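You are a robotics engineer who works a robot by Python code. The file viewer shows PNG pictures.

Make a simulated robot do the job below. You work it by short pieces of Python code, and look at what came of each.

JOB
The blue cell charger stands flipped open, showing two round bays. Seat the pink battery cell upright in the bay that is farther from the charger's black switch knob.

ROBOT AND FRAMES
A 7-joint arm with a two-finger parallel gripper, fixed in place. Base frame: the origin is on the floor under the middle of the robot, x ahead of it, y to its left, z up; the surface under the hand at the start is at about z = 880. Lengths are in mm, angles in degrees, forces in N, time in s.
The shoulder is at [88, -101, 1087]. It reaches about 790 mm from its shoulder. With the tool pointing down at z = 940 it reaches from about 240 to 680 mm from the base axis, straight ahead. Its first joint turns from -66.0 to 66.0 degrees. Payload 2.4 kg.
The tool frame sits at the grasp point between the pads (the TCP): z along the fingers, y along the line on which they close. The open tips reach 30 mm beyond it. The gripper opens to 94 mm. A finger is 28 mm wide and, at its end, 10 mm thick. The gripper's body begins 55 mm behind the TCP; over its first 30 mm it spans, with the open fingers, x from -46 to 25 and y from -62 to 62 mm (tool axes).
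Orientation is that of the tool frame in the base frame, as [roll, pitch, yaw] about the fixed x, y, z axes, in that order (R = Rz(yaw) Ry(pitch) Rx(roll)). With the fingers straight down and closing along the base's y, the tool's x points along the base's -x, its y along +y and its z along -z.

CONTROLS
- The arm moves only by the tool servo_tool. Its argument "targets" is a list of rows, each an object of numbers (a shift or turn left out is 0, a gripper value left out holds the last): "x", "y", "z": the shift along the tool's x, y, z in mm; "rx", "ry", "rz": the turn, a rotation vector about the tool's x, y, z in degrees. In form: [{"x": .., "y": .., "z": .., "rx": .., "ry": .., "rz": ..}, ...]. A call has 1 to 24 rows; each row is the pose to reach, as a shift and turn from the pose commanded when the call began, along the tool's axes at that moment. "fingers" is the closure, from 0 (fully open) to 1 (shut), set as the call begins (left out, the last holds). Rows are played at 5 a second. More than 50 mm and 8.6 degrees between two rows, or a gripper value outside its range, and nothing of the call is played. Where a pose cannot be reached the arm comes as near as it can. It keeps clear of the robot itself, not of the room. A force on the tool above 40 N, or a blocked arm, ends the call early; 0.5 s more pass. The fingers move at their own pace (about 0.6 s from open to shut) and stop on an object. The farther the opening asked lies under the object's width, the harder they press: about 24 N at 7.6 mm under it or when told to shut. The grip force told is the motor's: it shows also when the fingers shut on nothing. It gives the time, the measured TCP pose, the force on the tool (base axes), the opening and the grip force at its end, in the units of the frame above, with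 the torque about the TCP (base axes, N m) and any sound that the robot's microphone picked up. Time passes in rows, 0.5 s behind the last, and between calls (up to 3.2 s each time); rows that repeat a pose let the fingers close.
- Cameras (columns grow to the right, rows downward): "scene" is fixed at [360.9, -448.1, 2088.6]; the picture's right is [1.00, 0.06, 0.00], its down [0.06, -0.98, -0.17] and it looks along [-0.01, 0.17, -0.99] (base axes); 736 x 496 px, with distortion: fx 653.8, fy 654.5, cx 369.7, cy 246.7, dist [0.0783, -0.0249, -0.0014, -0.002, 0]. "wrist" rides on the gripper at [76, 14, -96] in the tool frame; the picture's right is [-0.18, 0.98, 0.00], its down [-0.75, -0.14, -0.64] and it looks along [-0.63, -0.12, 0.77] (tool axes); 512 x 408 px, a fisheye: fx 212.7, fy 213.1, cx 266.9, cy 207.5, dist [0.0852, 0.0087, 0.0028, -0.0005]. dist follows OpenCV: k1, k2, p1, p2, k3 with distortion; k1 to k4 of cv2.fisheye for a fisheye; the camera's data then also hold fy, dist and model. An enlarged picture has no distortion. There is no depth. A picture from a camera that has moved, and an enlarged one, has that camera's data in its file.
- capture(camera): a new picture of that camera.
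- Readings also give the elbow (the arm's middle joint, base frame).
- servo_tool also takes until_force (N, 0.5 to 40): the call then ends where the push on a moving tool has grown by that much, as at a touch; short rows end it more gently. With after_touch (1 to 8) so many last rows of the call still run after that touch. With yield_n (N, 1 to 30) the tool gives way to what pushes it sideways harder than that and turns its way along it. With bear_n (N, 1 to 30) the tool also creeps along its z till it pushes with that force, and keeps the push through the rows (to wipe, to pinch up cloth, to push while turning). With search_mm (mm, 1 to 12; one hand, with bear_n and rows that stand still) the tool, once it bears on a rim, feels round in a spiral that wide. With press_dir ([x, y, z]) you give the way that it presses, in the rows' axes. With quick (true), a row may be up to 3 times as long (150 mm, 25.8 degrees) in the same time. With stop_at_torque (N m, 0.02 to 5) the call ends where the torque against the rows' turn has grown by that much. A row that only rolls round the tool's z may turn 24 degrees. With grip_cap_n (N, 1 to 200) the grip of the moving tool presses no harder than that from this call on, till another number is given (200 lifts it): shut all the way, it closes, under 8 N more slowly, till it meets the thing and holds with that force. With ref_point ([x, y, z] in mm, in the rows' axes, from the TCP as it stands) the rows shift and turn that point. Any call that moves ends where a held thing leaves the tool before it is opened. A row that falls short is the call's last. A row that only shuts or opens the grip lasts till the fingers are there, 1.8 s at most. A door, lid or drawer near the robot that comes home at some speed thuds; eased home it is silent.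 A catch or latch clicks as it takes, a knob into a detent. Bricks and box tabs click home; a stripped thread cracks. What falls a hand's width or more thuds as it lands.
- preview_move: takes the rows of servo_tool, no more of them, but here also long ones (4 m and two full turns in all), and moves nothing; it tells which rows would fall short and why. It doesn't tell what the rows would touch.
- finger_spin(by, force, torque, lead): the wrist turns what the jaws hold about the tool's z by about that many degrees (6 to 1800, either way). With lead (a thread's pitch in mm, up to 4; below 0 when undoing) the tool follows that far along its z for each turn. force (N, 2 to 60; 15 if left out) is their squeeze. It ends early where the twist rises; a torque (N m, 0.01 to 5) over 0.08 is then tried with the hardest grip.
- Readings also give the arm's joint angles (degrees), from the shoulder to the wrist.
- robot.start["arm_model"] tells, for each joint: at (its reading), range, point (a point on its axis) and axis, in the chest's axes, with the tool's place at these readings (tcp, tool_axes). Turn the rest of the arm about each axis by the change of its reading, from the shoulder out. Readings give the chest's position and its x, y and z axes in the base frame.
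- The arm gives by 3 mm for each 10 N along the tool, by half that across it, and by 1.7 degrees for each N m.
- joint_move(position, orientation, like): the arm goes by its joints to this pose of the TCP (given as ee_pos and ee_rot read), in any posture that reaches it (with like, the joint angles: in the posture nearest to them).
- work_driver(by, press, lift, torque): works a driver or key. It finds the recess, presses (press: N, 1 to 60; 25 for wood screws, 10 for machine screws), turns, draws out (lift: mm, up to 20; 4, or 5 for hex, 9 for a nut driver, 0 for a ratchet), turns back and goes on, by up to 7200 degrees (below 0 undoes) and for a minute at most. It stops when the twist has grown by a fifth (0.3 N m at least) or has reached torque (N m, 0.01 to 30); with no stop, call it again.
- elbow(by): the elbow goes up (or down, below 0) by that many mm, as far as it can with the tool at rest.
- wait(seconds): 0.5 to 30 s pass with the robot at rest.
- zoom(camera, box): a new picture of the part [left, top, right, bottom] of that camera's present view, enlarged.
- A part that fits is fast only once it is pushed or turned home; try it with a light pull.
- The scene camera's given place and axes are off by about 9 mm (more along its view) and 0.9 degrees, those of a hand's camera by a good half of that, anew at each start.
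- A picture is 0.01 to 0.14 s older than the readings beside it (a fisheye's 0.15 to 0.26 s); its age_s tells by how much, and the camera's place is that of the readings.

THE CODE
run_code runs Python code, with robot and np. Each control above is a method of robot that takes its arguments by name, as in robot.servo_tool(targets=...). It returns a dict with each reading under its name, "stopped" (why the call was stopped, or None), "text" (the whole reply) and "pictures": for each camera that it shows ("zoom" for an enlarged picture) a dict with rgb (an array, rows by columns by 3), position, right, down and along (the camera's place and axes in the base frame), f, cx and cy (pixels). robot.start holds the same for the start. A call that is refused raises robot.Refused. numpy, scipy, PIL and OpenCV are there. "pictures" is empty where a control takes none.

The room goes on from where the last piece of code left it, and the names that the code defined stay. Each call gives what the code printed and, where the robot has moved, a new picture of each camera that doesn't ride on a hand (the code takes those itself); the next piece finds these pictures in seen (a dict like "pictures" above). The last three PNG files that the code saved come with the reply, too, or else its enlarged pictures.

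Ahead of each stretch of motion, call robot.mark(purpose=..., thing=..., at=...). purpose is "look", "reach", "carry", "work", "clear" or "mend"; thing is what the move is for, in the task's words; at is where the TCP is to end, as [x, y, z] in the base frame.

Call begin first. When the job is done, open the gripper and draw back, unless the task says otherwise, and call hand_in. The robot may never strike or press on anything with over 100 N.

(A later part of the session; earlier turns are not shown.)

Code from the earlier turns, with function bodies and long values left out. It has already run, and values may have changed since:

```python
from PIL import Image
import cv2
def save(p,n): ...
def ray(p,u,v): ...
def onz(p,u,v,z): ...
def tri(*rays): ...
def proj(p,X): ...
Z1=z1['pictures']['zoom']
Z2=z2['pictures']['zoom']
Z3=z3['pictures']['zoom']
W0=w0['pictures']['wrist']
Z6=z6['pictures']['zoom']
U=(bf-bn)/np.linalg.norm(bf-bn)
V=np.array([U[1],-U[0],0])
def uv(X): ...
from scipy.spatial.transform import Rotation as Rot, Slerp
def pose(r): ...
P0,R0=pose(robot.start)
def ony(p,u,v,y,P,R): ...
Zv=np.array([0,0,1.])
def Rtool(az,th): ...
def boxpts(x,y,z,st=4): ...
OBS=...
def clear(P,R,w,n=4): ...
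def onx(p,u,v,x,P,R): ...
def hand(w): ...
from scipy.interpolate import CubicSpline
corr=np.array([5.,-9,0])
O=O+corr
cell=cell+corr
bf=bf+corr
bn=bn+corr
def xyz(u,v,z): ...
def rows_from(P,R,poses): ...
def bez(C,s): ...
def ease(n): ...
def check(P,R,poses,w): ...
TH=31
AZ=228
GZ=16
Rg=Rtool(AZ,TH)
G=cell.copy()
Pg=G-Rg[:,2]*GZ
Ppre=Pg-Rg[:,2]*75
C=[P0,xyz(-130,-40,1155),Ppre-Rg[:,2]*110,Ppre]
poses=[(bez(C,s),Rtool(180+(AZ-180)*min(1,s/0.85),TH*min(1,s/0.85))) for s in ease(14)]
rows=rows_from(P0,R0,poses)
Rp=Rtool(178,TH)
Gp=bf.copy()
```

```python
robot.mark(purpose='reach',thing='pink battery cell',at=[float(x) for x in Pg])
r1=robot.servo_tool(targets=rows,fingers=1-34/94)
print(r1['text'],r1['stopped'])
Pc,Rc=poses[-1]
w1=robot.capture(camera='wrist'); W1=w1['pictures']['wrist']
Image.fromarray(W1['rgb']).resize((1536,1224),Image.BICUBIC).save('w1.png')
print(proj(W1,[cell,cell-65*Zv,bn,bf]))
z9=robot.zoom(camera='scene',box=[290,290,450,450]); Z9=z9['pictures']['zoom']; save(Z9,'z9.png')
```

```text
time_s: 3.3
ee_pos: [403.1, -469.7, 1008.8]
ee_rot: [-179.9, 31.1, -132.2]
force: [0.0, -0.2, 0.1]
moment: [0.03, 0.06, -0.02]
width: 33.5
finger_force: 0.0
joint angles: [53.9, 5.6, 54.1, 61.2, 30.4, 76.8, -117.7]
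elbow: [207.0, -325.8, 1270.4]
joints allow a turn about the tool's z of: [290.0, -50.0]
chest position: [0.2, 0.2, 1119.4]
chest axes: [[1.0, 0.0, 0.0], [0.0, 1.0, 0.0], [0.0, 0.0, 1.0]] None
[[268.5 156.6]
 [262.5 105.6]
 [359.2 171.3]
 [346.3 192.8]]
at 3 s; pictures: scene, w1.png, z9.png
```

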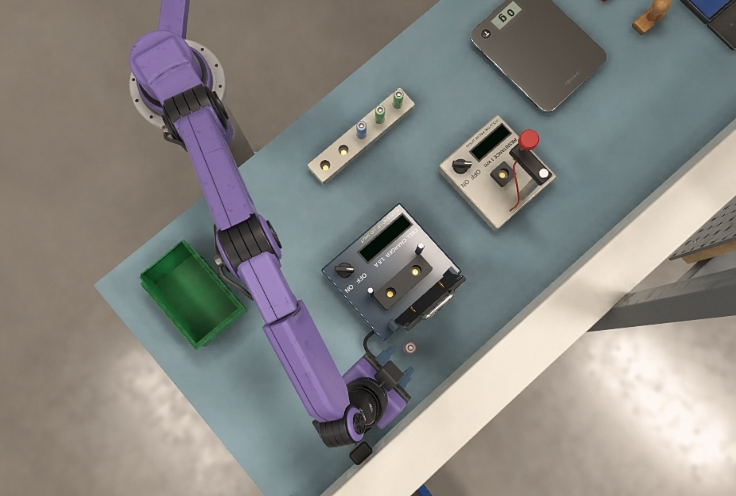

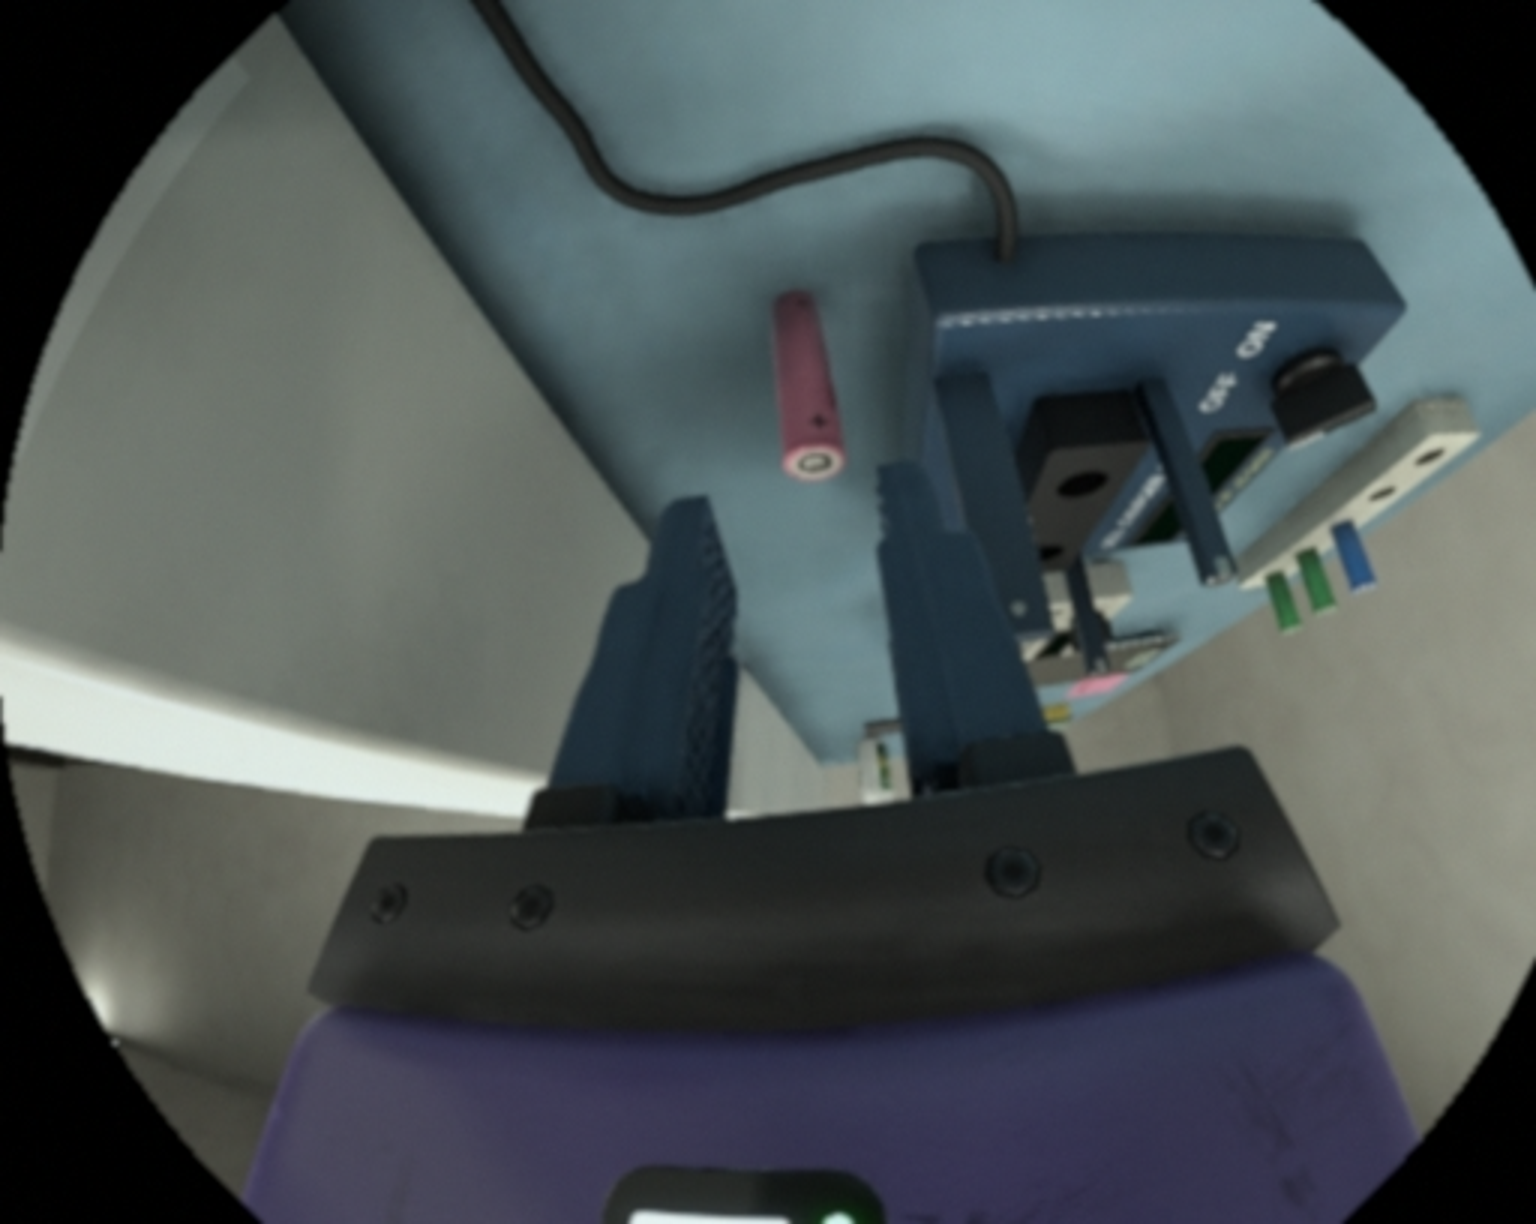

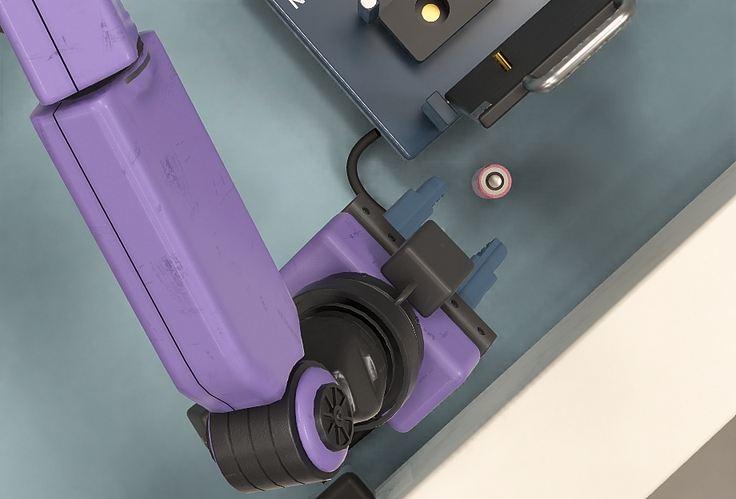

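```python
def gsave(p,n,s=2,g=0.7):
    im=(255*(p['rgb']/255.)**g).astype(np.uint8); im=Image.fromarray(im); im.resize((im.width*s,im.height*s),Image.BICUBIC).save(n)
ZA=robot.zoom(camera='wrist',box=[210,80,340,210])['pictures']['zoom']; gsave(ZA,'za.png')
ZB=robot.zoom(camera='wrist',box=[320,100,440,230])['pictures']['zoom']; gsave(ZB,'zb.png',g=0.55)
ZC=robot.zoom(camera='scene',box=[360,330,430,400])['pictures']['zoom']; gsave(ZC,'zc.png',g=0.8)
for p in (ZA,ZB,ZC): print(p['f'],p['cx'],p['cy'],p['rgb'].shape)
```

```text
741.6 222.3 502.9 (512, 512, 3)
641.9 -163.4 424.4 (512, 512, 3)
4697.0 186.1 -597.3 (499, 736, 3)
at 3 s; pictures: za.png, zb.png, zc.png
```

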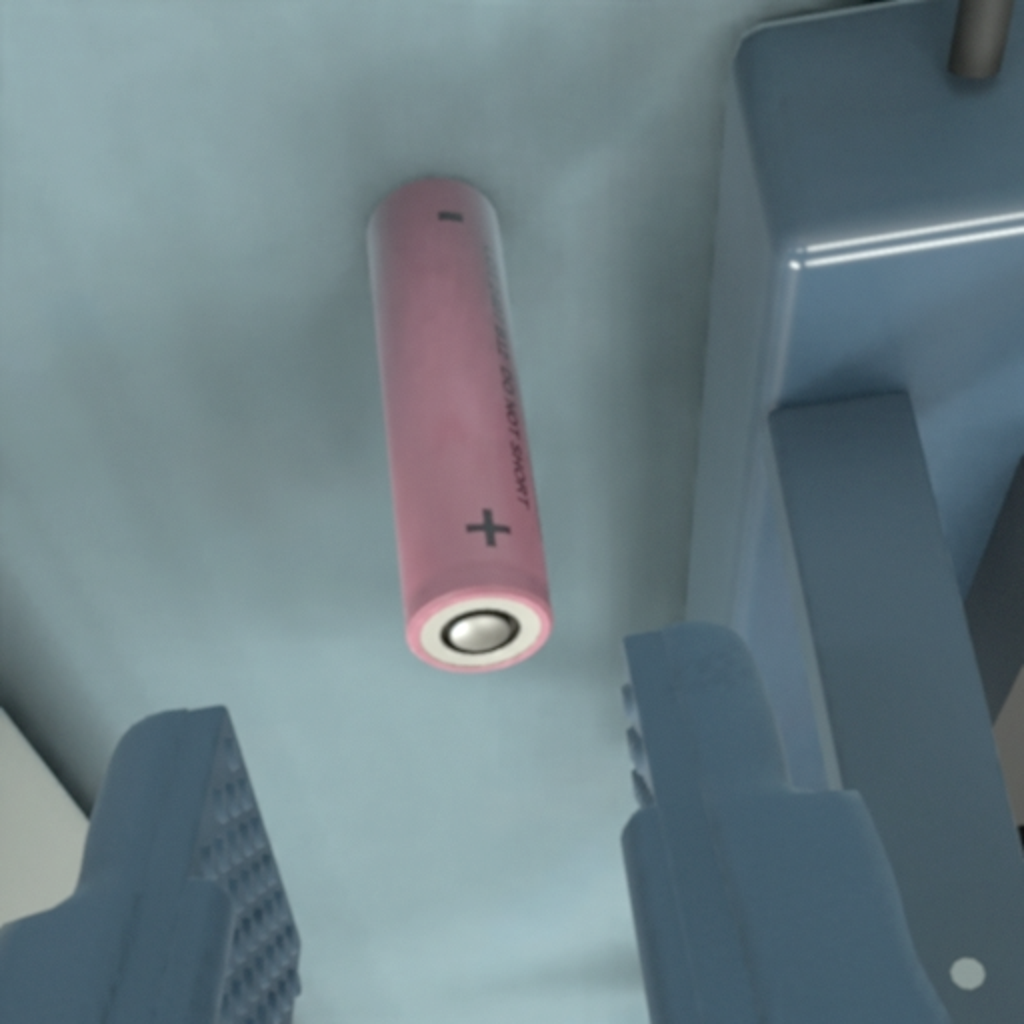

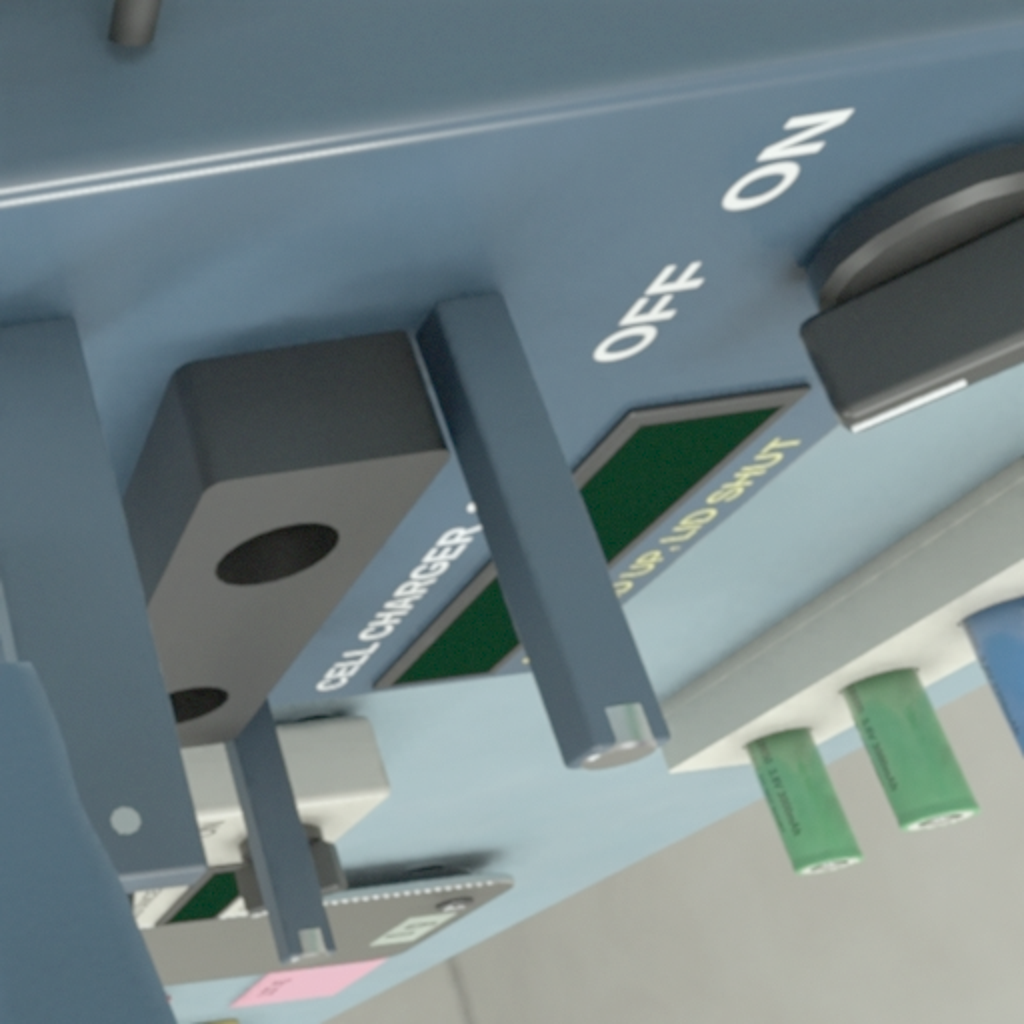

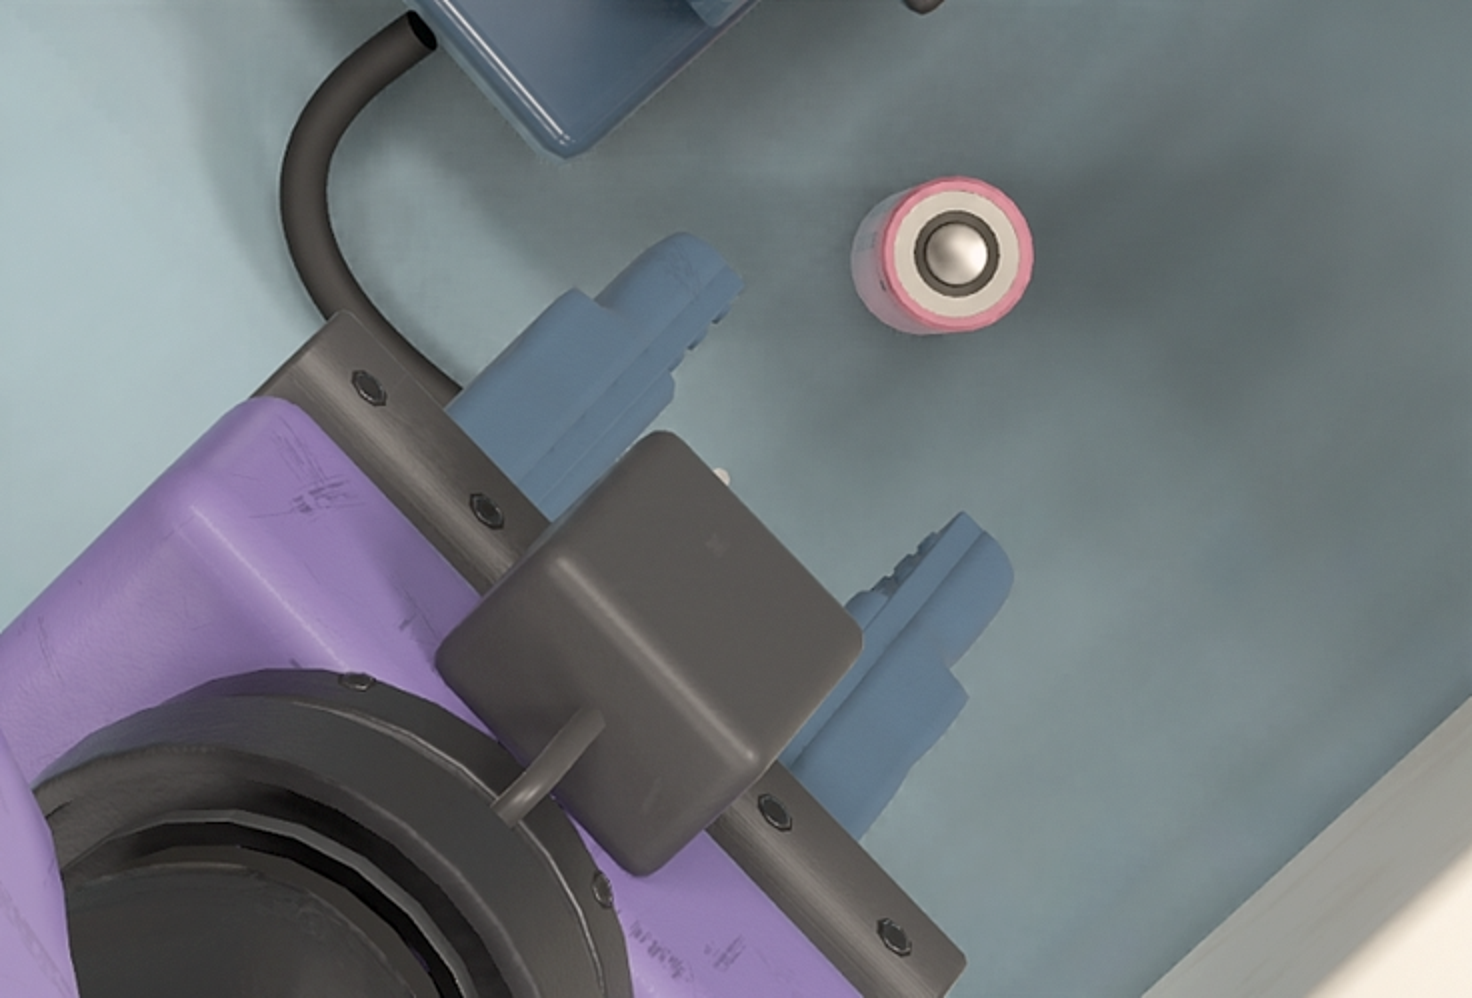

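```python
from scipy.optimize import least_squares
P1_,R1_=pose(r1)
views={'Z1':(Z1,None),'Z6':(Z6,None),'ZC':(ZC,None),'Z3':(Z3,(P0,R0)),'W0':(W0,(P0,R0)),'ZA':(ZA,(P1_,R1_)),'ZB':(ZB,(P1_,R1_))}
h=lambda u,v:(u/2-.25,v/2-.25)
obs={'celltop':[('ZA',h(479,630)),('ZC',h(957,254))],
'bayN':[('ZB',h(277,554)),('Z6',(246,361)),('Z3',(220,262))],
'bayF':[('ZB',h(186,706)),('Z6',(405.5,220.5)),('Z3',(287,296))],
'P1':[('ZB',h(617,752)),('Z6',(119,344)),('Z3',(188,263))],
'P2':[('ZB',h(307,956)),('Z6',(437,66)),('Z3',(331,335))],
'D1':[('ZB',h(808,386)),('Z6',(36,105)),('Z3',(293,158))],
'D2':[('ZB',h(630,412)),('Z6',(104,182)),('Z3',(273,190))],
'D3':[('ZB',h(374,687)),('Z1',(419,95)),('Z3',(389,258))],
'ON':[('ZB',h(760,187)),('Z1',(244,267)),('Z3',(205,163))],
'OFF':[('ZB',h(625,344)),('Z1',(281,237)),('Z3',(243,186))]}
def cam(p,tp,x):
    q=dict(p)
    if tp is None: dp=x[0:3]; dR=Rot.from_rotvec(x[3:6],degrees=True).as_matrix()
    else: dp=tp[1]@x[6:9]; dR=Rot.from_rotvec(tp[1]@x[9:12],degrees=True).as_matrix()
    q['position']=p['position']+dp
    for k in('right','down','along'): q[k]=dR@p[k]
    return q
def rerr(c,px,X):
    o,d=ray(c,*px); e=(X-o)-d*((X-o)@d); a=np.cross(d,c['down']); a/=np.linalg.norm(a); return np.array([e@a,e@np.cross(d,a)])
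def BA(verbose=True):
    names=list(obs)
    def res(x):
        cs={k:cam(*v,x) for k,v in views.items()}; r=[x[0:3]/[6,6,10],x[3:6]/0.6,x[6:9]/3.5,x[9:12]/0.4]
        pts={n:x[15+3*i:18+3*i] for i,n in enumerate(names)}
        for n in names:
            for k,px in obs[n]: r.append(rerr(cs[k],px,pts[n])/0.6)
        fx,fy,fz=x[12:15]; r.append([(fx-12.5)/1,(fy-17.5)/1,(fz-29.5)/1])
        for k,px,t in [('ZC',h(745,283),(-fx,fy,fz)),('ZC',h(962,511),(-fx,-fy,fz)),('ZA',h(224,706),(fx,-fy,fz)),('ZA',h(624,637),(fx,fy,fz))]:
            r.append(rerr(cs[k],px,P1_+R1_@np.array(t))/0.6)
        r.append([(pts['bayN'][2]-pts['bayF'][2])/.3,(pts['P1'][2]-pts['P2'][2])/.4,(pts['D2'][2]-pts['D3'][2])/.4,(pts['D2'][2]-pts['D1'][2])/.4])
        return np.concatenate(r)
    x0=np.concatenate([np.zeros(12),[12.5,17.5,29.5]]+[tri(*[ray(views[k][0],*px) for k,px in obs[n]])[0] for n in names])
    s=least_squares(res,x0,loss='soft_l1'); x=s.x
    sd=np.sqrt(np.diag(np.linalg.inv(s.jac.T@s.jac)))
    pts={n:x[15+3*i:18+3*i] for i,n in enumerate(names)}
    if verbose:
        print(np.round(x[:15],2).tolist(),'cost',s.cost); print(s.fun)
        for i,n in enumerate(names): print(n,pts[n],sd[15+3*i:18+3*i])
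    return x,pts
xc,pts=BA()
cA=cam(*views['ZA'],xc)
ct=pts['celltop']; print('bottom',tri(ray(cA,*h(432,226)),(ct,Zv)))
print('cell top in tool',R1_.T@(ct-P1_))
```

```text
[1.16, -3.66, -6.65, -0.19, -0.19, 0.14, -3.82, -1.37, 4.32, -0.23, -0.07, 0.29, 12.64, 17.96, 29.38] cost 10.912769412724938
[ 0.2 -0.6 -0.7 -0.3 -0.3  0.2 -1.1 -0.4  1.2 -0.6 -0.2  0.7  0.7 -0.1
  0.4  0.5  0.3  0.1  0.9 -0.3 -0.7 -0.3  1.3 -0.7  0.6  0.5  0.2  0.4
 -0.3  0.6 -0.1 -0.  -0.1 -0.3 -0.4 -0.5 -0.4 -0.6 -0.3  0.4 -0.   0.1
 -0.4 -0.3 -0.2  0.5  0.5 -0.2 -0.2  0.5  0.6  0.8  0.3 -1.8 -0.1  0.9
  1.7  0.8 -1.   0.2 -0.2 -0.7 -0.9 -0.3 -0.5  0.4 -0.1 -0.1 -0.2 -0.5
  0.1  0.5 -0.1  0.2 -0.1 -0.4 -0.1 -0.6 -0.1  0.2  0.1  0.1  0.2  0.3
 -0.2]
celltop [ 434.1 -432.5  944.8] [0.9 1.  1.8]
bayN [ 394.3 -341.   943.1] [0.8 0.9 1.8]
bayF [ 436.8 -298.1  943.1] [0.9 1.  1.8]
P1 [ 359.3 -343.3  993.4] [0.8 0.8 1.8]
P2 [ 440.4 -262.9  993.3] [0.8 1.  1.8]
D1 [ 331.1 -269.3  922.7] [1.1 0.9 1.9]
D2 [ 351.9 -289.8  922.7] [1.  0.9 1.9]
D3 [ 429.4 -211.6  922.5] [0.9 1.4 2. ]
ON [ 323.6 -331.9  921.8] [1.  0.9 1.9]
OFF [ 345.9 -310.7  921.8] [1.  0.9 1.9]
bottom (array([ 433.8, -432.1,  879.4]), [0.5, 0.5])
cell top in tool [-8.4  2.1 79.8]
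at 3 s; pictures: none, as the robot has not moved
```

```python
bn,bf=pts['bayN'],pts['bayF']; O=(bn+bf)/2;O[2]=0; U=bf-bn;U[2]=0;U/=np.linalg.norm(U); V=np.array([U[1],-U[0],0])
for k in('base','block','P1','P2','H1','H2','knob'):
    b=OBS[k]; OBS[k]=(b[0],b[1],(880,b[2][1]-9))
OBS['lidlo']=((-61,61),(41,60),(995,1040));OBS['lidhi']=((-61,61),(50,69),(1040,1085));OBS['pins']=((-33,33),(43,56),(1037,1050));OBS['handle']=((-38,38),(60,82),(1040,1108))
G=np.array([434.0,-432.3,931.5]); Pg=G-Rg[:,2]*GZ
poses=[(bez([P1_,Pg-Rg[:,2]*45,Pg],s),Rg) for s in ease(7)]
check(P1_,R1_,poses,35)
robot.mark(purpose='reach',thing='pink battery cell',at=[float(x) for x in Pg])
r2=robot.servo_tool(targets=rows_from(P1_,R1_,poses)); print(r2['text'],r2['stopped'],Pg)
P2_,R2_=pose(r2); e=R2_.T@(G-P2_); print('G in tool',e)
ZD=robot.zoom(camera='wrist',box=[190,90,340,240])['pictures']['zoom']; gsave(ZD,'zd.png')
if r2['stopped'] is None and abs(e[1])<1.8 and np.linalg.norm(r2['force'])<3:
    r3=robot.servo_tool(targets=[{}],fingers=1); print(r3['text'])
    ZE=robot.zoom(camera='wrist',box=[190,90,340,240])['pictures']['zoom']; gsave(ZE,'ze.png')
ZF=robot.zoom(camera='scene',box=[370,310,440,380])['pictures']['zoom']; save(ZF,'zf.png')
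```

```text
[-112.4   96.4 1004.4] 5.3 0.3 [(20.7, 'tip+', 'H1'), (26.0, 'body', 'wall')]
[-107.3   95.7  996.6] 9.3 0.0 [(16.4, 'tip+', 'H1'), (23.2, 'f+', 'H1')]
[-100.6   94.9  986.3] 12.4 0.0 [(12.0, 'tip+', 'H1'), (16.6, 'f+', 'H1')]
[-93.1  94.1 974.3] 14.2 0.0 [(9.7, 'f+', 'H1'), (10.3, 'tip+', 'H1')]
[-85.6  93.5 962.2] 14.3 0.0 [(5.3, 'f+', 'H1'), (9.8, 'tip+', 'H1')]
[-79.2  93.1 951.7] 12.2 0.0 [(4.8, 'f+', 'H1'), (9.7, 'tip+', 'H1')]
[-75.3  92.9 945.2] 7.6 0.0 [(4.7, 'f+', 'H1'), (9.5, 'tip+', 'base')]
time_s: 5.1
ee_pos: [429.4, -437.4, 945.2]
ee_rot: [-179.7, 31.1, -131.6]
force: [-0.8, 1.0, -0.2]
moment: [-0.02, -0.03, -0.01]
width: 33.5
finger_force: 0.0
joint angles: [51.0, 5.0, 57.9, 68.2, 33.2, 66.2, -121.3]
elbow: [231.6, -322.0, 1251.5]
joints allow a turn about the tool's z of: [290.0, -50.0]
chest position: [0.2, 0.2, 1119.4]
chest axes: [[1.0, 0.0, 0.0], [0.0, 1.0, 0.0], [0.0, 0.0, 1.0]] None [ 428.5 -438.4  945.2]
G in tool [ 1.2  0.  15.3]
time_s: 5.9
ee_pos: [428.2, -437.3, 946.1]
ee_rot: [180.0, 30.8, -131.8]
force: [0.3, -0.2, 0.0]
mean force: [0.18, -0.06, 0.06]
moment: [0.02, 0.01, 0.03]
width: 17.3
finger_force: 23.3
joint angles: [50.9, 5.0, 57.9, 68.1, 32.8, 66.3, -120.9]
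elbow: [231.6, -322.0, 1251.5]
joints allow a turn about the tool's z of: [290.0, -50.0]
chest position: [0.2, 0.2, 1119.4]
chest axes: [[1.0, 0.0, 0.0], [0.0, 1.0, 0.0], [0.0, 0.0, 1.0]]
at 6 s; pictures: scene, zd.png, ze.png, zf.png
```

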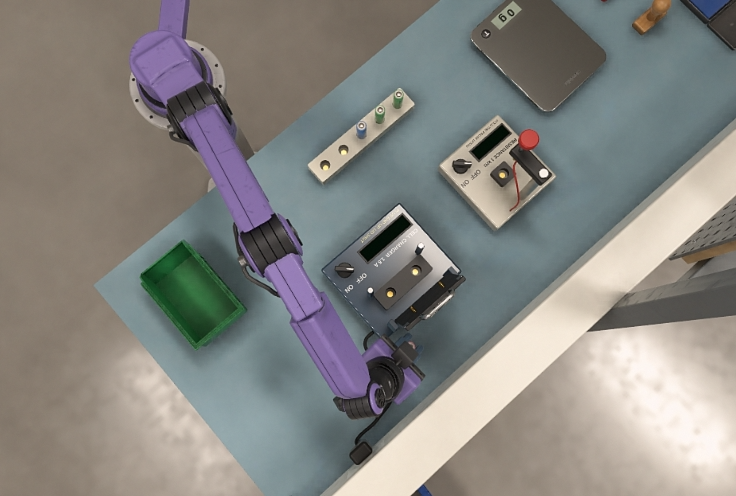

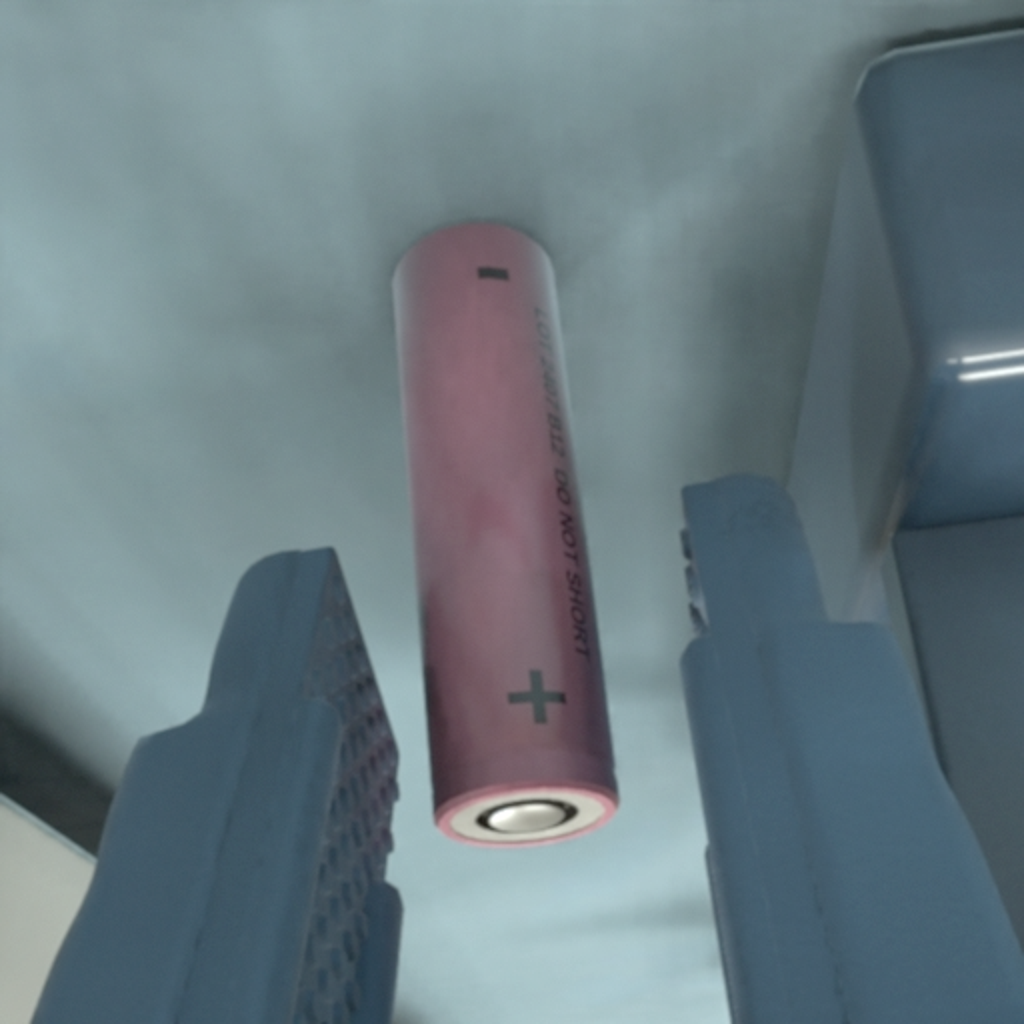

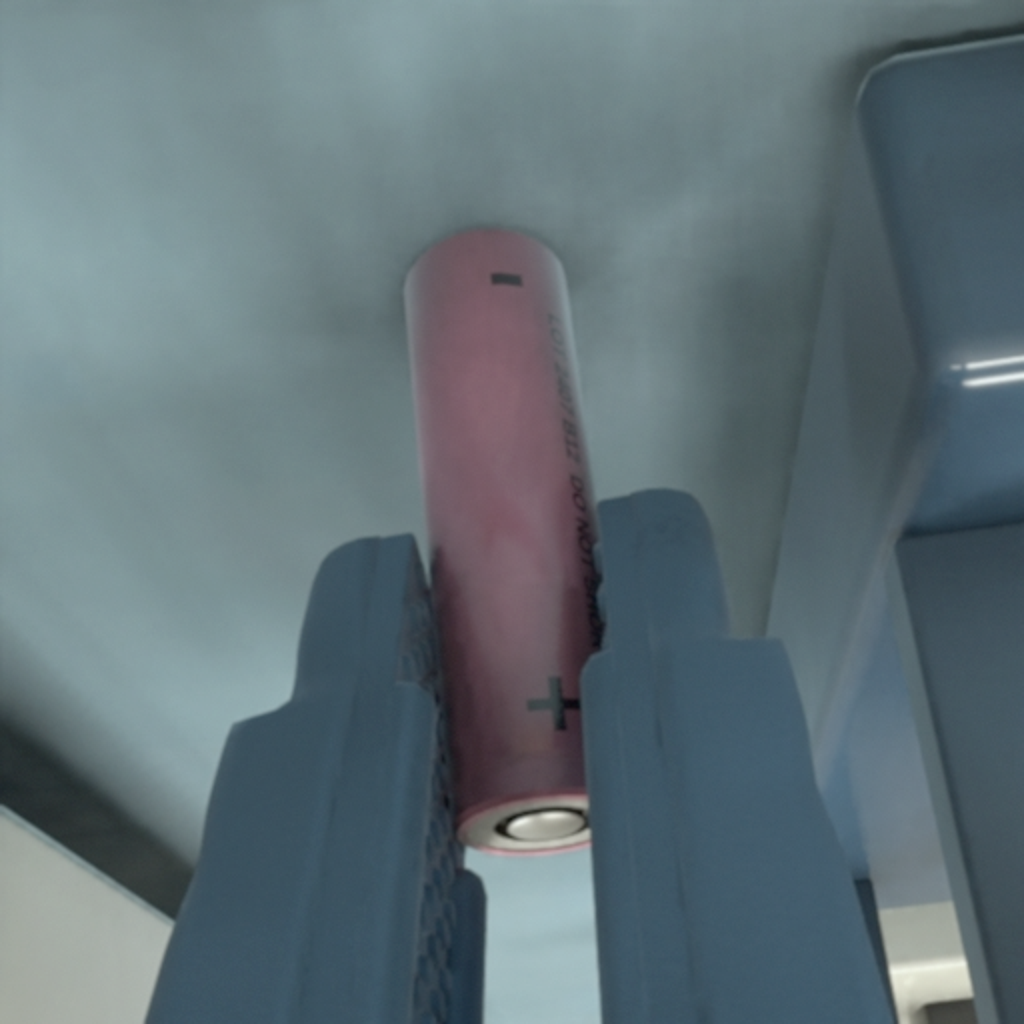

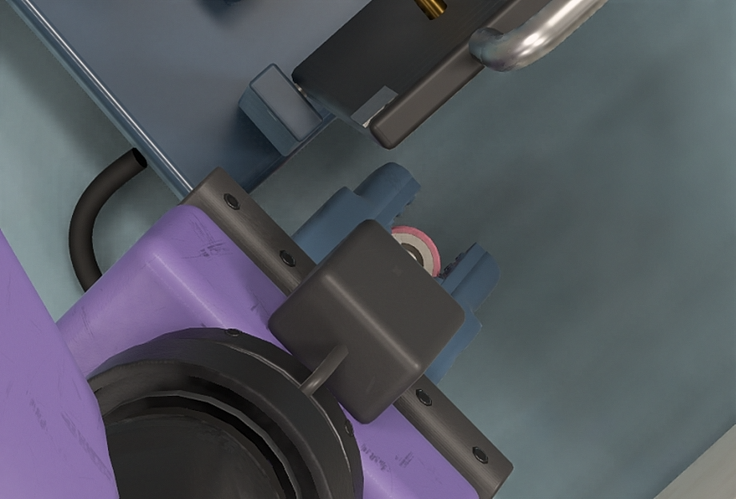

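```python
P3_,R3_=pose(r3)
Rm=Slerp([0,1],Rot.from_matrix([R2_,R3_]))(0.5).as_matrix(); Pm=(P2_+P3_)/2
bt=Rm.T@(np.array([434.0,-432.3,879.7])-Pm); print('bottom in tool',bt); bt[1]=0
up_t=Rg.T@Zv
cellpts=np.array([bt+up_t*zz+9.3*(np.cos(a)*np.array([0,1,0])+np.sin(a)*np.cross(up_t,[0,1,0])) for zz in np.linspace(0,65,14) for a in np.linspace(0,2*np.pi,16,endpoint=False)])
hand0=hand
def hand(w): d=hand0(w); d['cell']=cellpts; return d
AZP=177; Rp=Rtool(AZP,TH)
B0=Pg+Rg@bt; B1=bf+8*Zv
way=np.array([B0,xyz(-82,92,915),xyz(-108,75,975),xyz(-105,25,1012),xyz(-55,-18,1020),xyz(5,-14,1002),xyz(27,-2,972),B1])
t=np.r_[0,np.cumsum(np.linalg.norm(np.diff(way,axis=0),axis=1))]; L=t[-1]; cs=CubicSpline(t/L,way,bc_type='natural')
def carry(s):
    k=np.clip((s-0.25)/0.5,0,1); k=k*k*(3-2*k)*0.5+k*0.5
    R=Rtool(AZ+(AZP-AZ)*k,TH); return cs(s)-R@bt,R
poses=[carry(s) for s in ease(21)]
check(Pg,Rg,poses,19)
rows=rows_from(Pg,Rg,poses); print(robot.preview_move(targets=rows)['text'])
```

```text
bottom in tool [27.7 -0.4 60.3]
[-77.9  92.9 952.2] 7.4 0.0 [(6.2, 'cell', 'table'), (12.6, 'f+', 'H1')]
[-81.5  92.9 961.8] 10.3 0.0 [(12.6, 'f+', 'H1'), (13.2, 'box', 'lidhi')]
[-86.3  92.7 973.8] 12.9 0.0 [(12.4, 'f+', 'H1'), (15.5, 'box', 'lidhi')]
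[-92.4  91.9 988. ] 15.5 0.0 [(13.4, 'f+', 'H1'), (16.1, 'tip+', 'H1')]
[ -99.7   90.  1003.9] 17.6 0.0 [(14.5, 'tip+', 'H1'), (17.0, 'f+', 'H1')]
[-107.5   85.7 1020.9] 19.1 0.0 [(14.8, 'tip+', 'H1'), (20.4, 'tip+', 'lidlo')]
[-114.3   77.2 1037.8] 20.1 2.2 [(20.1, 'tip+', 'H1'), (26.0, 'tip+', 'lidlo')]
[-118.4   62.9 1053.7] 21.8 5.0 [(28.4, 'tip+', 'lidlo'), (29.2, 'tip+', 'lidhi')]
[-118.2   44.  1067.4] 23.3 6.6 [(29.5, 'tip+', 'lidlo'), (30.1, 'tip+', 'lidhi')]
[-112.2   23.2 1077.7] 24.0 7.7 [(27.6, 'cell', 'H1'), (29.6, 'tip-', 'lidhi')]
[ -99.5    3.6 1083.9] 24.2 8.0 [(28.0, 'tip-', 'lidhi'), (29.2, 'cell', 'H1')]
[ -81.6  -12.4 1086.4] 24.1 7.7 [(26.9, 'cell', 'P1'), (31.5, 'tip-', 'lidhi')]
[ -60.6  -22.7 1086. ] 23.3 6.6 [(25.0, 'cell', 'P1'), (39.3, 'tip-', 'lidhi')]
[ -38.9  -26.4 1083.2] 22.2 5.0 [(24.3, 'cell', 'P1'), (38.4, 'tip-', 'pins')]
[ -18.9  -24.9 1077.8] 20.8 2.2 [(34.2, 'cell', 'P1'), (35.1, 'tip-', 'pins')]
[  -2.1  -20.3 1069.5] 19.3 0.0 [(29.2, 'tip-', 'pins'), (29.3, 'tip-', 'lidlo')]
[  10.6  -14.5 1058.6] 17.7 0.0 [(21.4, 'tip-', 'lidlo'), (23.4, 'tip-', 'pins')]
[  18.8   -9.6 1046.5] 15.4 0.0 [(16.5, 'tip-', 'lidlo'), (20.6, 'tip-', 'pins')]
[  23.    -6.9 1034.7] 12.8 0.0 [(13.8, 'tip-', 'lidlo'), (13.9, 'tip+', 'P2')]
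[  24.6   -5.9 1024.6] 10.3 0.0 [(9.4, 'tip+', 'P2'), (12.7, 'tip-', 'lidlo')]
[  25.4   -5.4 1017. ] 7.6 0.0 [(6.1, 'cell', 'block'), (9.2, 'tip+', 'P2')]
every row is in reach
at 6 s; pictures: scene
```

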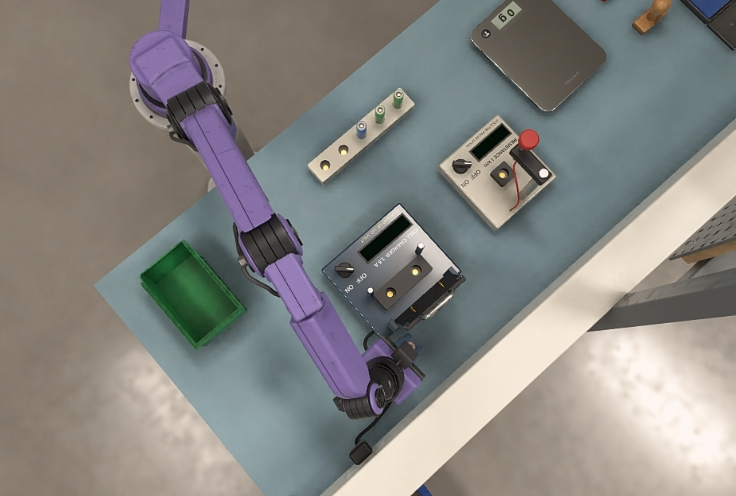

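```python
Pseat=bf-20*Zv-Rp@bt
robot.mark(purpose='carry',thing='pink battery cell',at=[float(x) for x in Pseat])
rows=rows_from(Pm,Rm,poses)
r4=robot.servo_tool(targets=rows); print(r4['text'],r4['stopped'],poses[-1][0])
P4_,R4_=pose(r4)
ZG=robot.zoom(camera='wrist',box=[190,90,340,240])['pictures']['zoom']; gsave(ZG,'zg.png',g=0.55)
ZH=robot.zoom(camera='wrist',box=[140,10,400,230])['pictures']['zoom']; gsave(ZH,'zh.png',g=0.55)
ZI=robot.zoom(camera='scene',box=[370,235,450,315])['pictures']['zoom']; save(ZI,'zi.png')
print(P4_+R4_@bt,bf)
```

```text
time_s: 10.5
ee_pos: [429.0, -298.3, 1017.8]
ee_rot: [180.0, 30.9, 177.0]
force: [-0.7, 0.1, 0.2]
moment: [0.02, 0.01, -0.03]
width: 17.3
finger_force: 24.2
joint angles: [28.1, 19.6, 20.2, 122.1, 57.1, 25.6, -94.7]
elbow: [203.3, -158.0, 1384.4]
joints allow a turn about the tool's z of: [260.0, -80.0]
chest position: [0.2, 0.2, 1119.4]
chest axes: [[1.0, 0.0, 0.0], [0.0, 1.0, 0.0], [0.0, 0.0, 1.0]] None [ 429.5 -297.7 1017. ]
[ 436.2 -298.7  951.8] [ 436.8 -298.1  943.1]
at 11 s; pictures: scene, zg.png, zh.png, zi.png
```

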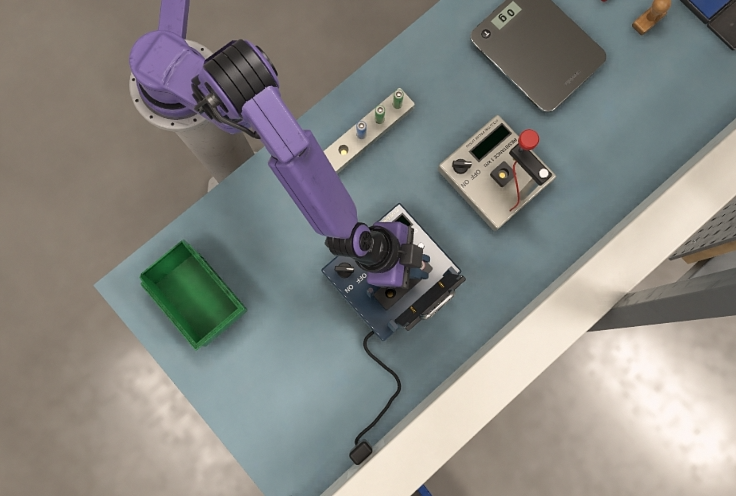

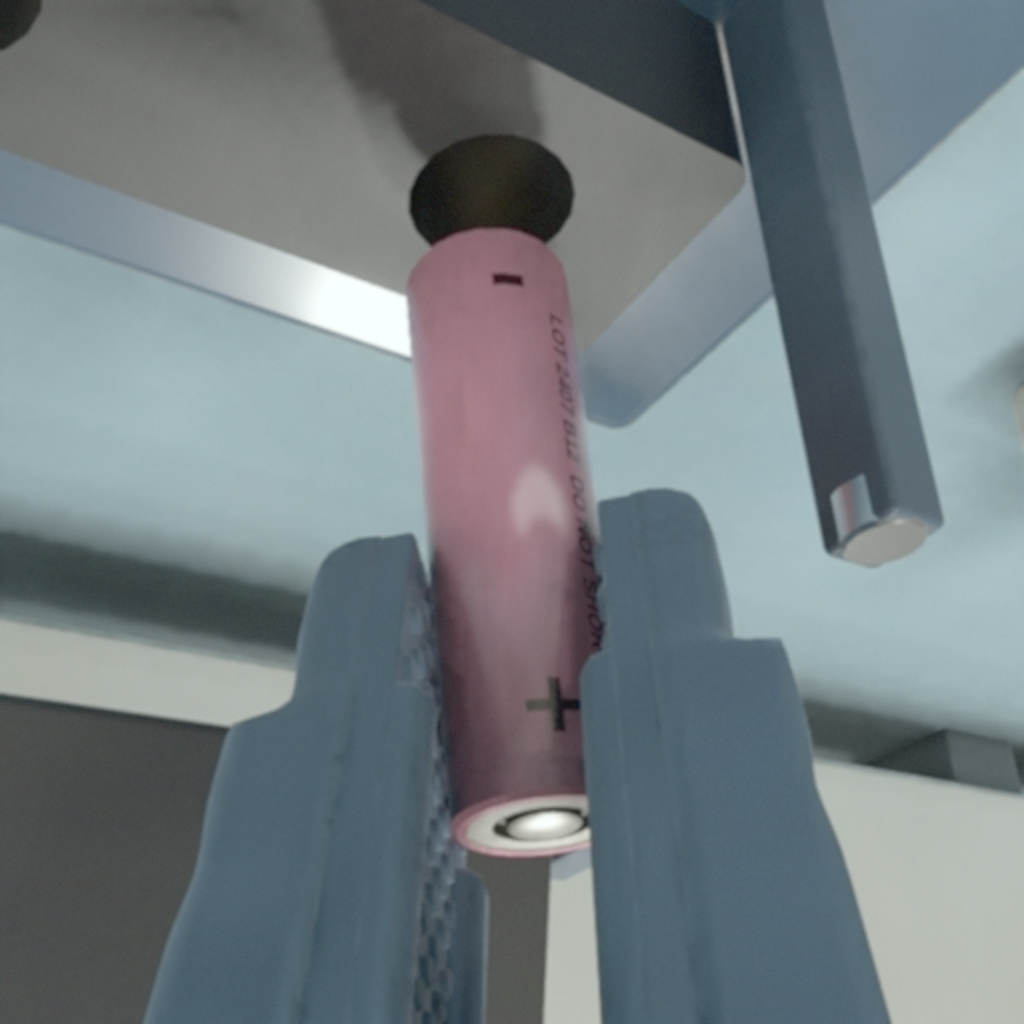

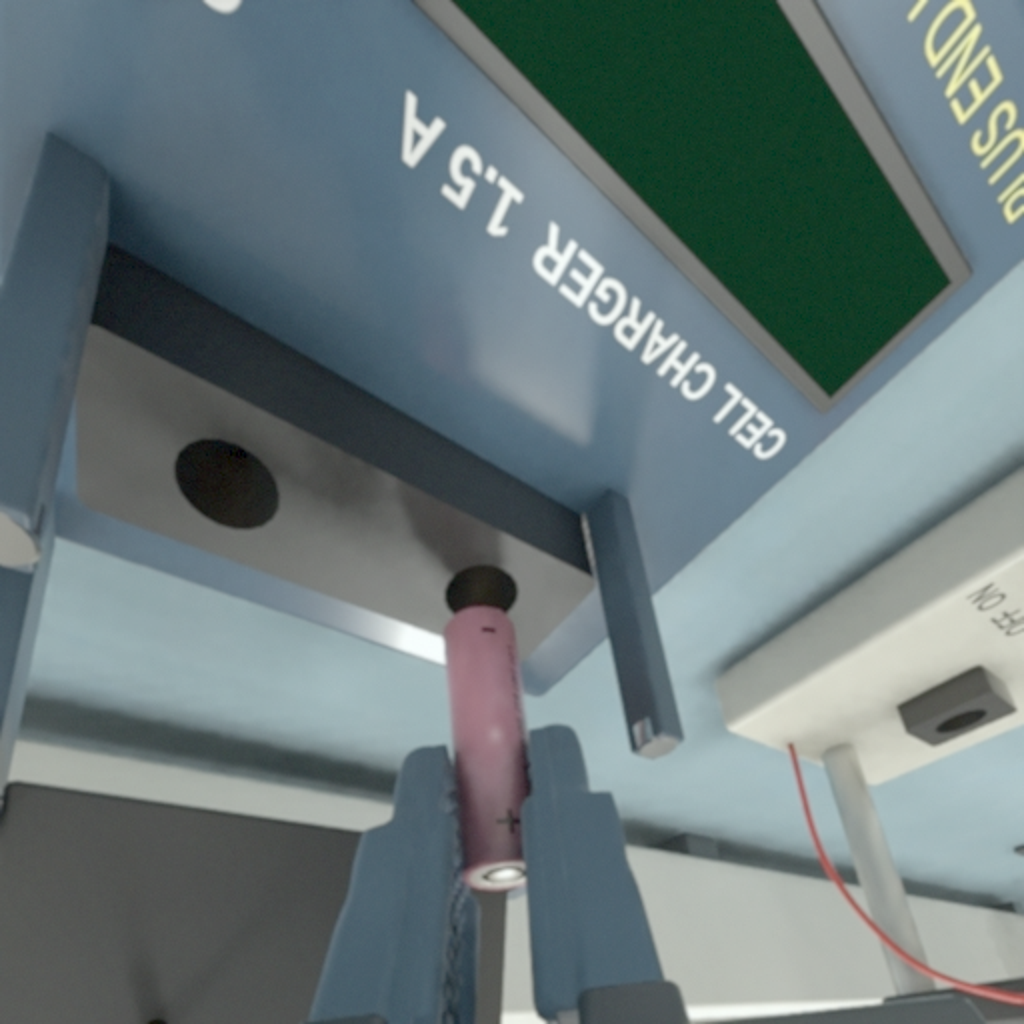

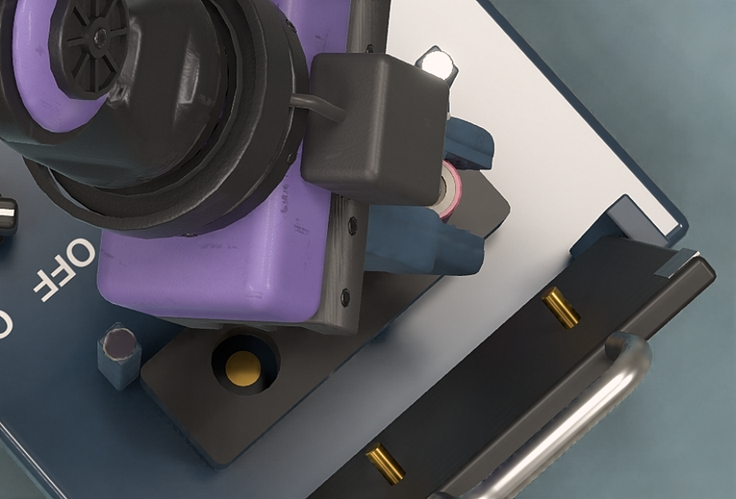

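```python
P4m=P4_; 
views.update({'ZG':(ZG,(P4_,R4_)),'ZH':(ZH,(P4_,R4_)),'ZD':(ZD,(P2_,R2_)),'ZI':(ZI,None)})
obs['bayF'].append(('ZG',h(492,198.5))); obs['P2'].append(('ZG',h(885,540))); obs['bayN'].append(('ZH',h(228,485))); obs['D3'].append(('ZH',h(826,412)))
obs['D4']=[('ZH',h(971,272)),('Z1',(389,63)),('Z3',(411,232))]
obs['celltop'].append(('ZD',h(527,817)))
xc,pts=BA()
cG=cam(*views['ZG'],xc); cI=cam(ZI,None,xc)
top,e=tri(ray(cG,*h(545,824)),ray(cI,427,190)); print('held top',top,e,'model',P4_+R4_@(bt+65*up_t))
print('held bottom',onz(cG,*h(488,289),top[2]-65),'model',P4_+R4_@bt)
print('bay',tri(ray(cG,*h(492,198.5)),ray(cI,405.5,220.5)))
def circ(c,r): return np.array([c+r*np.array([np.cos(a),np.sin(a),0]) for a in np.linspace(0,2*np.pi,40)])
im=cv2.resize((255*(ZG['rgb']/255.)**.55).astype(np.uint8),None,fx=4,fy=4,interpolation=cv2.INTER_CUBIC)
for c,r,col in [(pts['bayF'],9.7,(0,255,0)),(P4_+R4_@bt,9.2,(255,255,0)),(np.r_[(P4_+R4_@bt)[:2],pts['bayF'][2]],9.2,(255,0,0))]:
    for q in proj(cG,circ(c,r)): cv2.circle(im,tuple(int(round(k)) for k in (q*4+1.5)),2,col,-1)
Image.fromarray(im[200:800,600:1400]).save('ov.png')
im=cv2.resize(ZI['rgb'],None,fx=6,fy=6,interpolation=cv2.INTER_CUBIC)
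for c,r,col in [(np.r_[pts['bayF'][:2],top[2]],9.2,(0,255,0)),(P4_+R4_@(bt+65*up_t),9.2,(255,255,0))]:
    for q in proj(cI,circ(c,r)): cv2.circle(im,tuple(int(round(k)) for k in (q*6+2.5)),2,col,-1)
Image.fromarray(im[800:1500,2200:3000]).save('ov2.png')
```

```text
[0.66, -3.18, -5.93, -0.23, -0.21, 0.11, -4.38, -1.07, 4.25, -0.11, 0.07, 0.21, 12.46, 17.97, 29.33] cost 15.053299867367315
[ 0.1 -0.5 -0.6 -0.4 -0.4  0.2 -1.3 -0.3  1.2 -0.3  0.2  0.5  1.3 -1.5
  0.3 -0.  -0.8  0.9  0.4  0.5  0.8  0.2 -1.4  0.1  0.5 -1.2  1.4 -0.3
  0.8  0.6  0.2  0.6 -0.1 -0.5 -0.2  0.6 -0.2 -0.  -0.1 -0.1 -0.3 -0.9
 -0.2 -0.6 -0.   0.2 -0.3  0.2 -0.1  0.1 -0.4 -0.5 -0.5  0.4  0.5 -0.
 -0.3  0.4  0.4  0.9  0.3 -1.9  0.2  0.3  2.1  0.4 -0.5 -0.2 -1.2  0.2
 -0.2 -0.9 -1.  -0.3 -0.6  0.4 -0.1 -0.2 -0.4 -0.5 -0.3  0.4 -0.3  0.5
  0.8 -0.3 -0.   0.5 -0.2  0.3  0.  -0.3  0.  -0.3 -0.   0.4  0.1  0.1
  0.3  0.5 -0.2]
celltop [ 434.1 -433.   946.1] [0.8 0.7 1.4]
bayN [ 394.4 -340.7  942.5] [0.8 0.6 1. ]
bayF [ 436.8 -298.1  942.5] [0.8 0.6 1. ]
P1 [ 359.3 -343.4  993.1] [0.7 0.6 1. ]
P2 [ 440.4 -262.9  993. ] [0.7 0.6 1. ]
D1 [ 331.1 -269.4  922.2] [0.9 0.8 1.1]
D2 [ 351.9 -289.9  922.1] [0.9 0.7 1.1]
D3 [ 429.3 -212.   921.9] [0.8 0.9 1.1]
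ON [ 323.6 -332.1  921.6] [0.9 0.8 1.2]
OFF [ 345.9 -310.8  921.5] [0.9 0.7 1.2]
D4 [ 408.9 -191.6  921.3] [1.1 0.9 1.7]
held top [ 437.5 -300.1 1017.9] [0.0, 0.0] model [ 436.3 -298.7 1016.8]
held bottom [ 438.5 -300.   952.9] model [ 436.2 -298.7  951.8]
bay (array([ 437.4, -298.3,  941.4]), [0.0, 0.0])
at 11 s; pictures: ov.png, ov2.png
```

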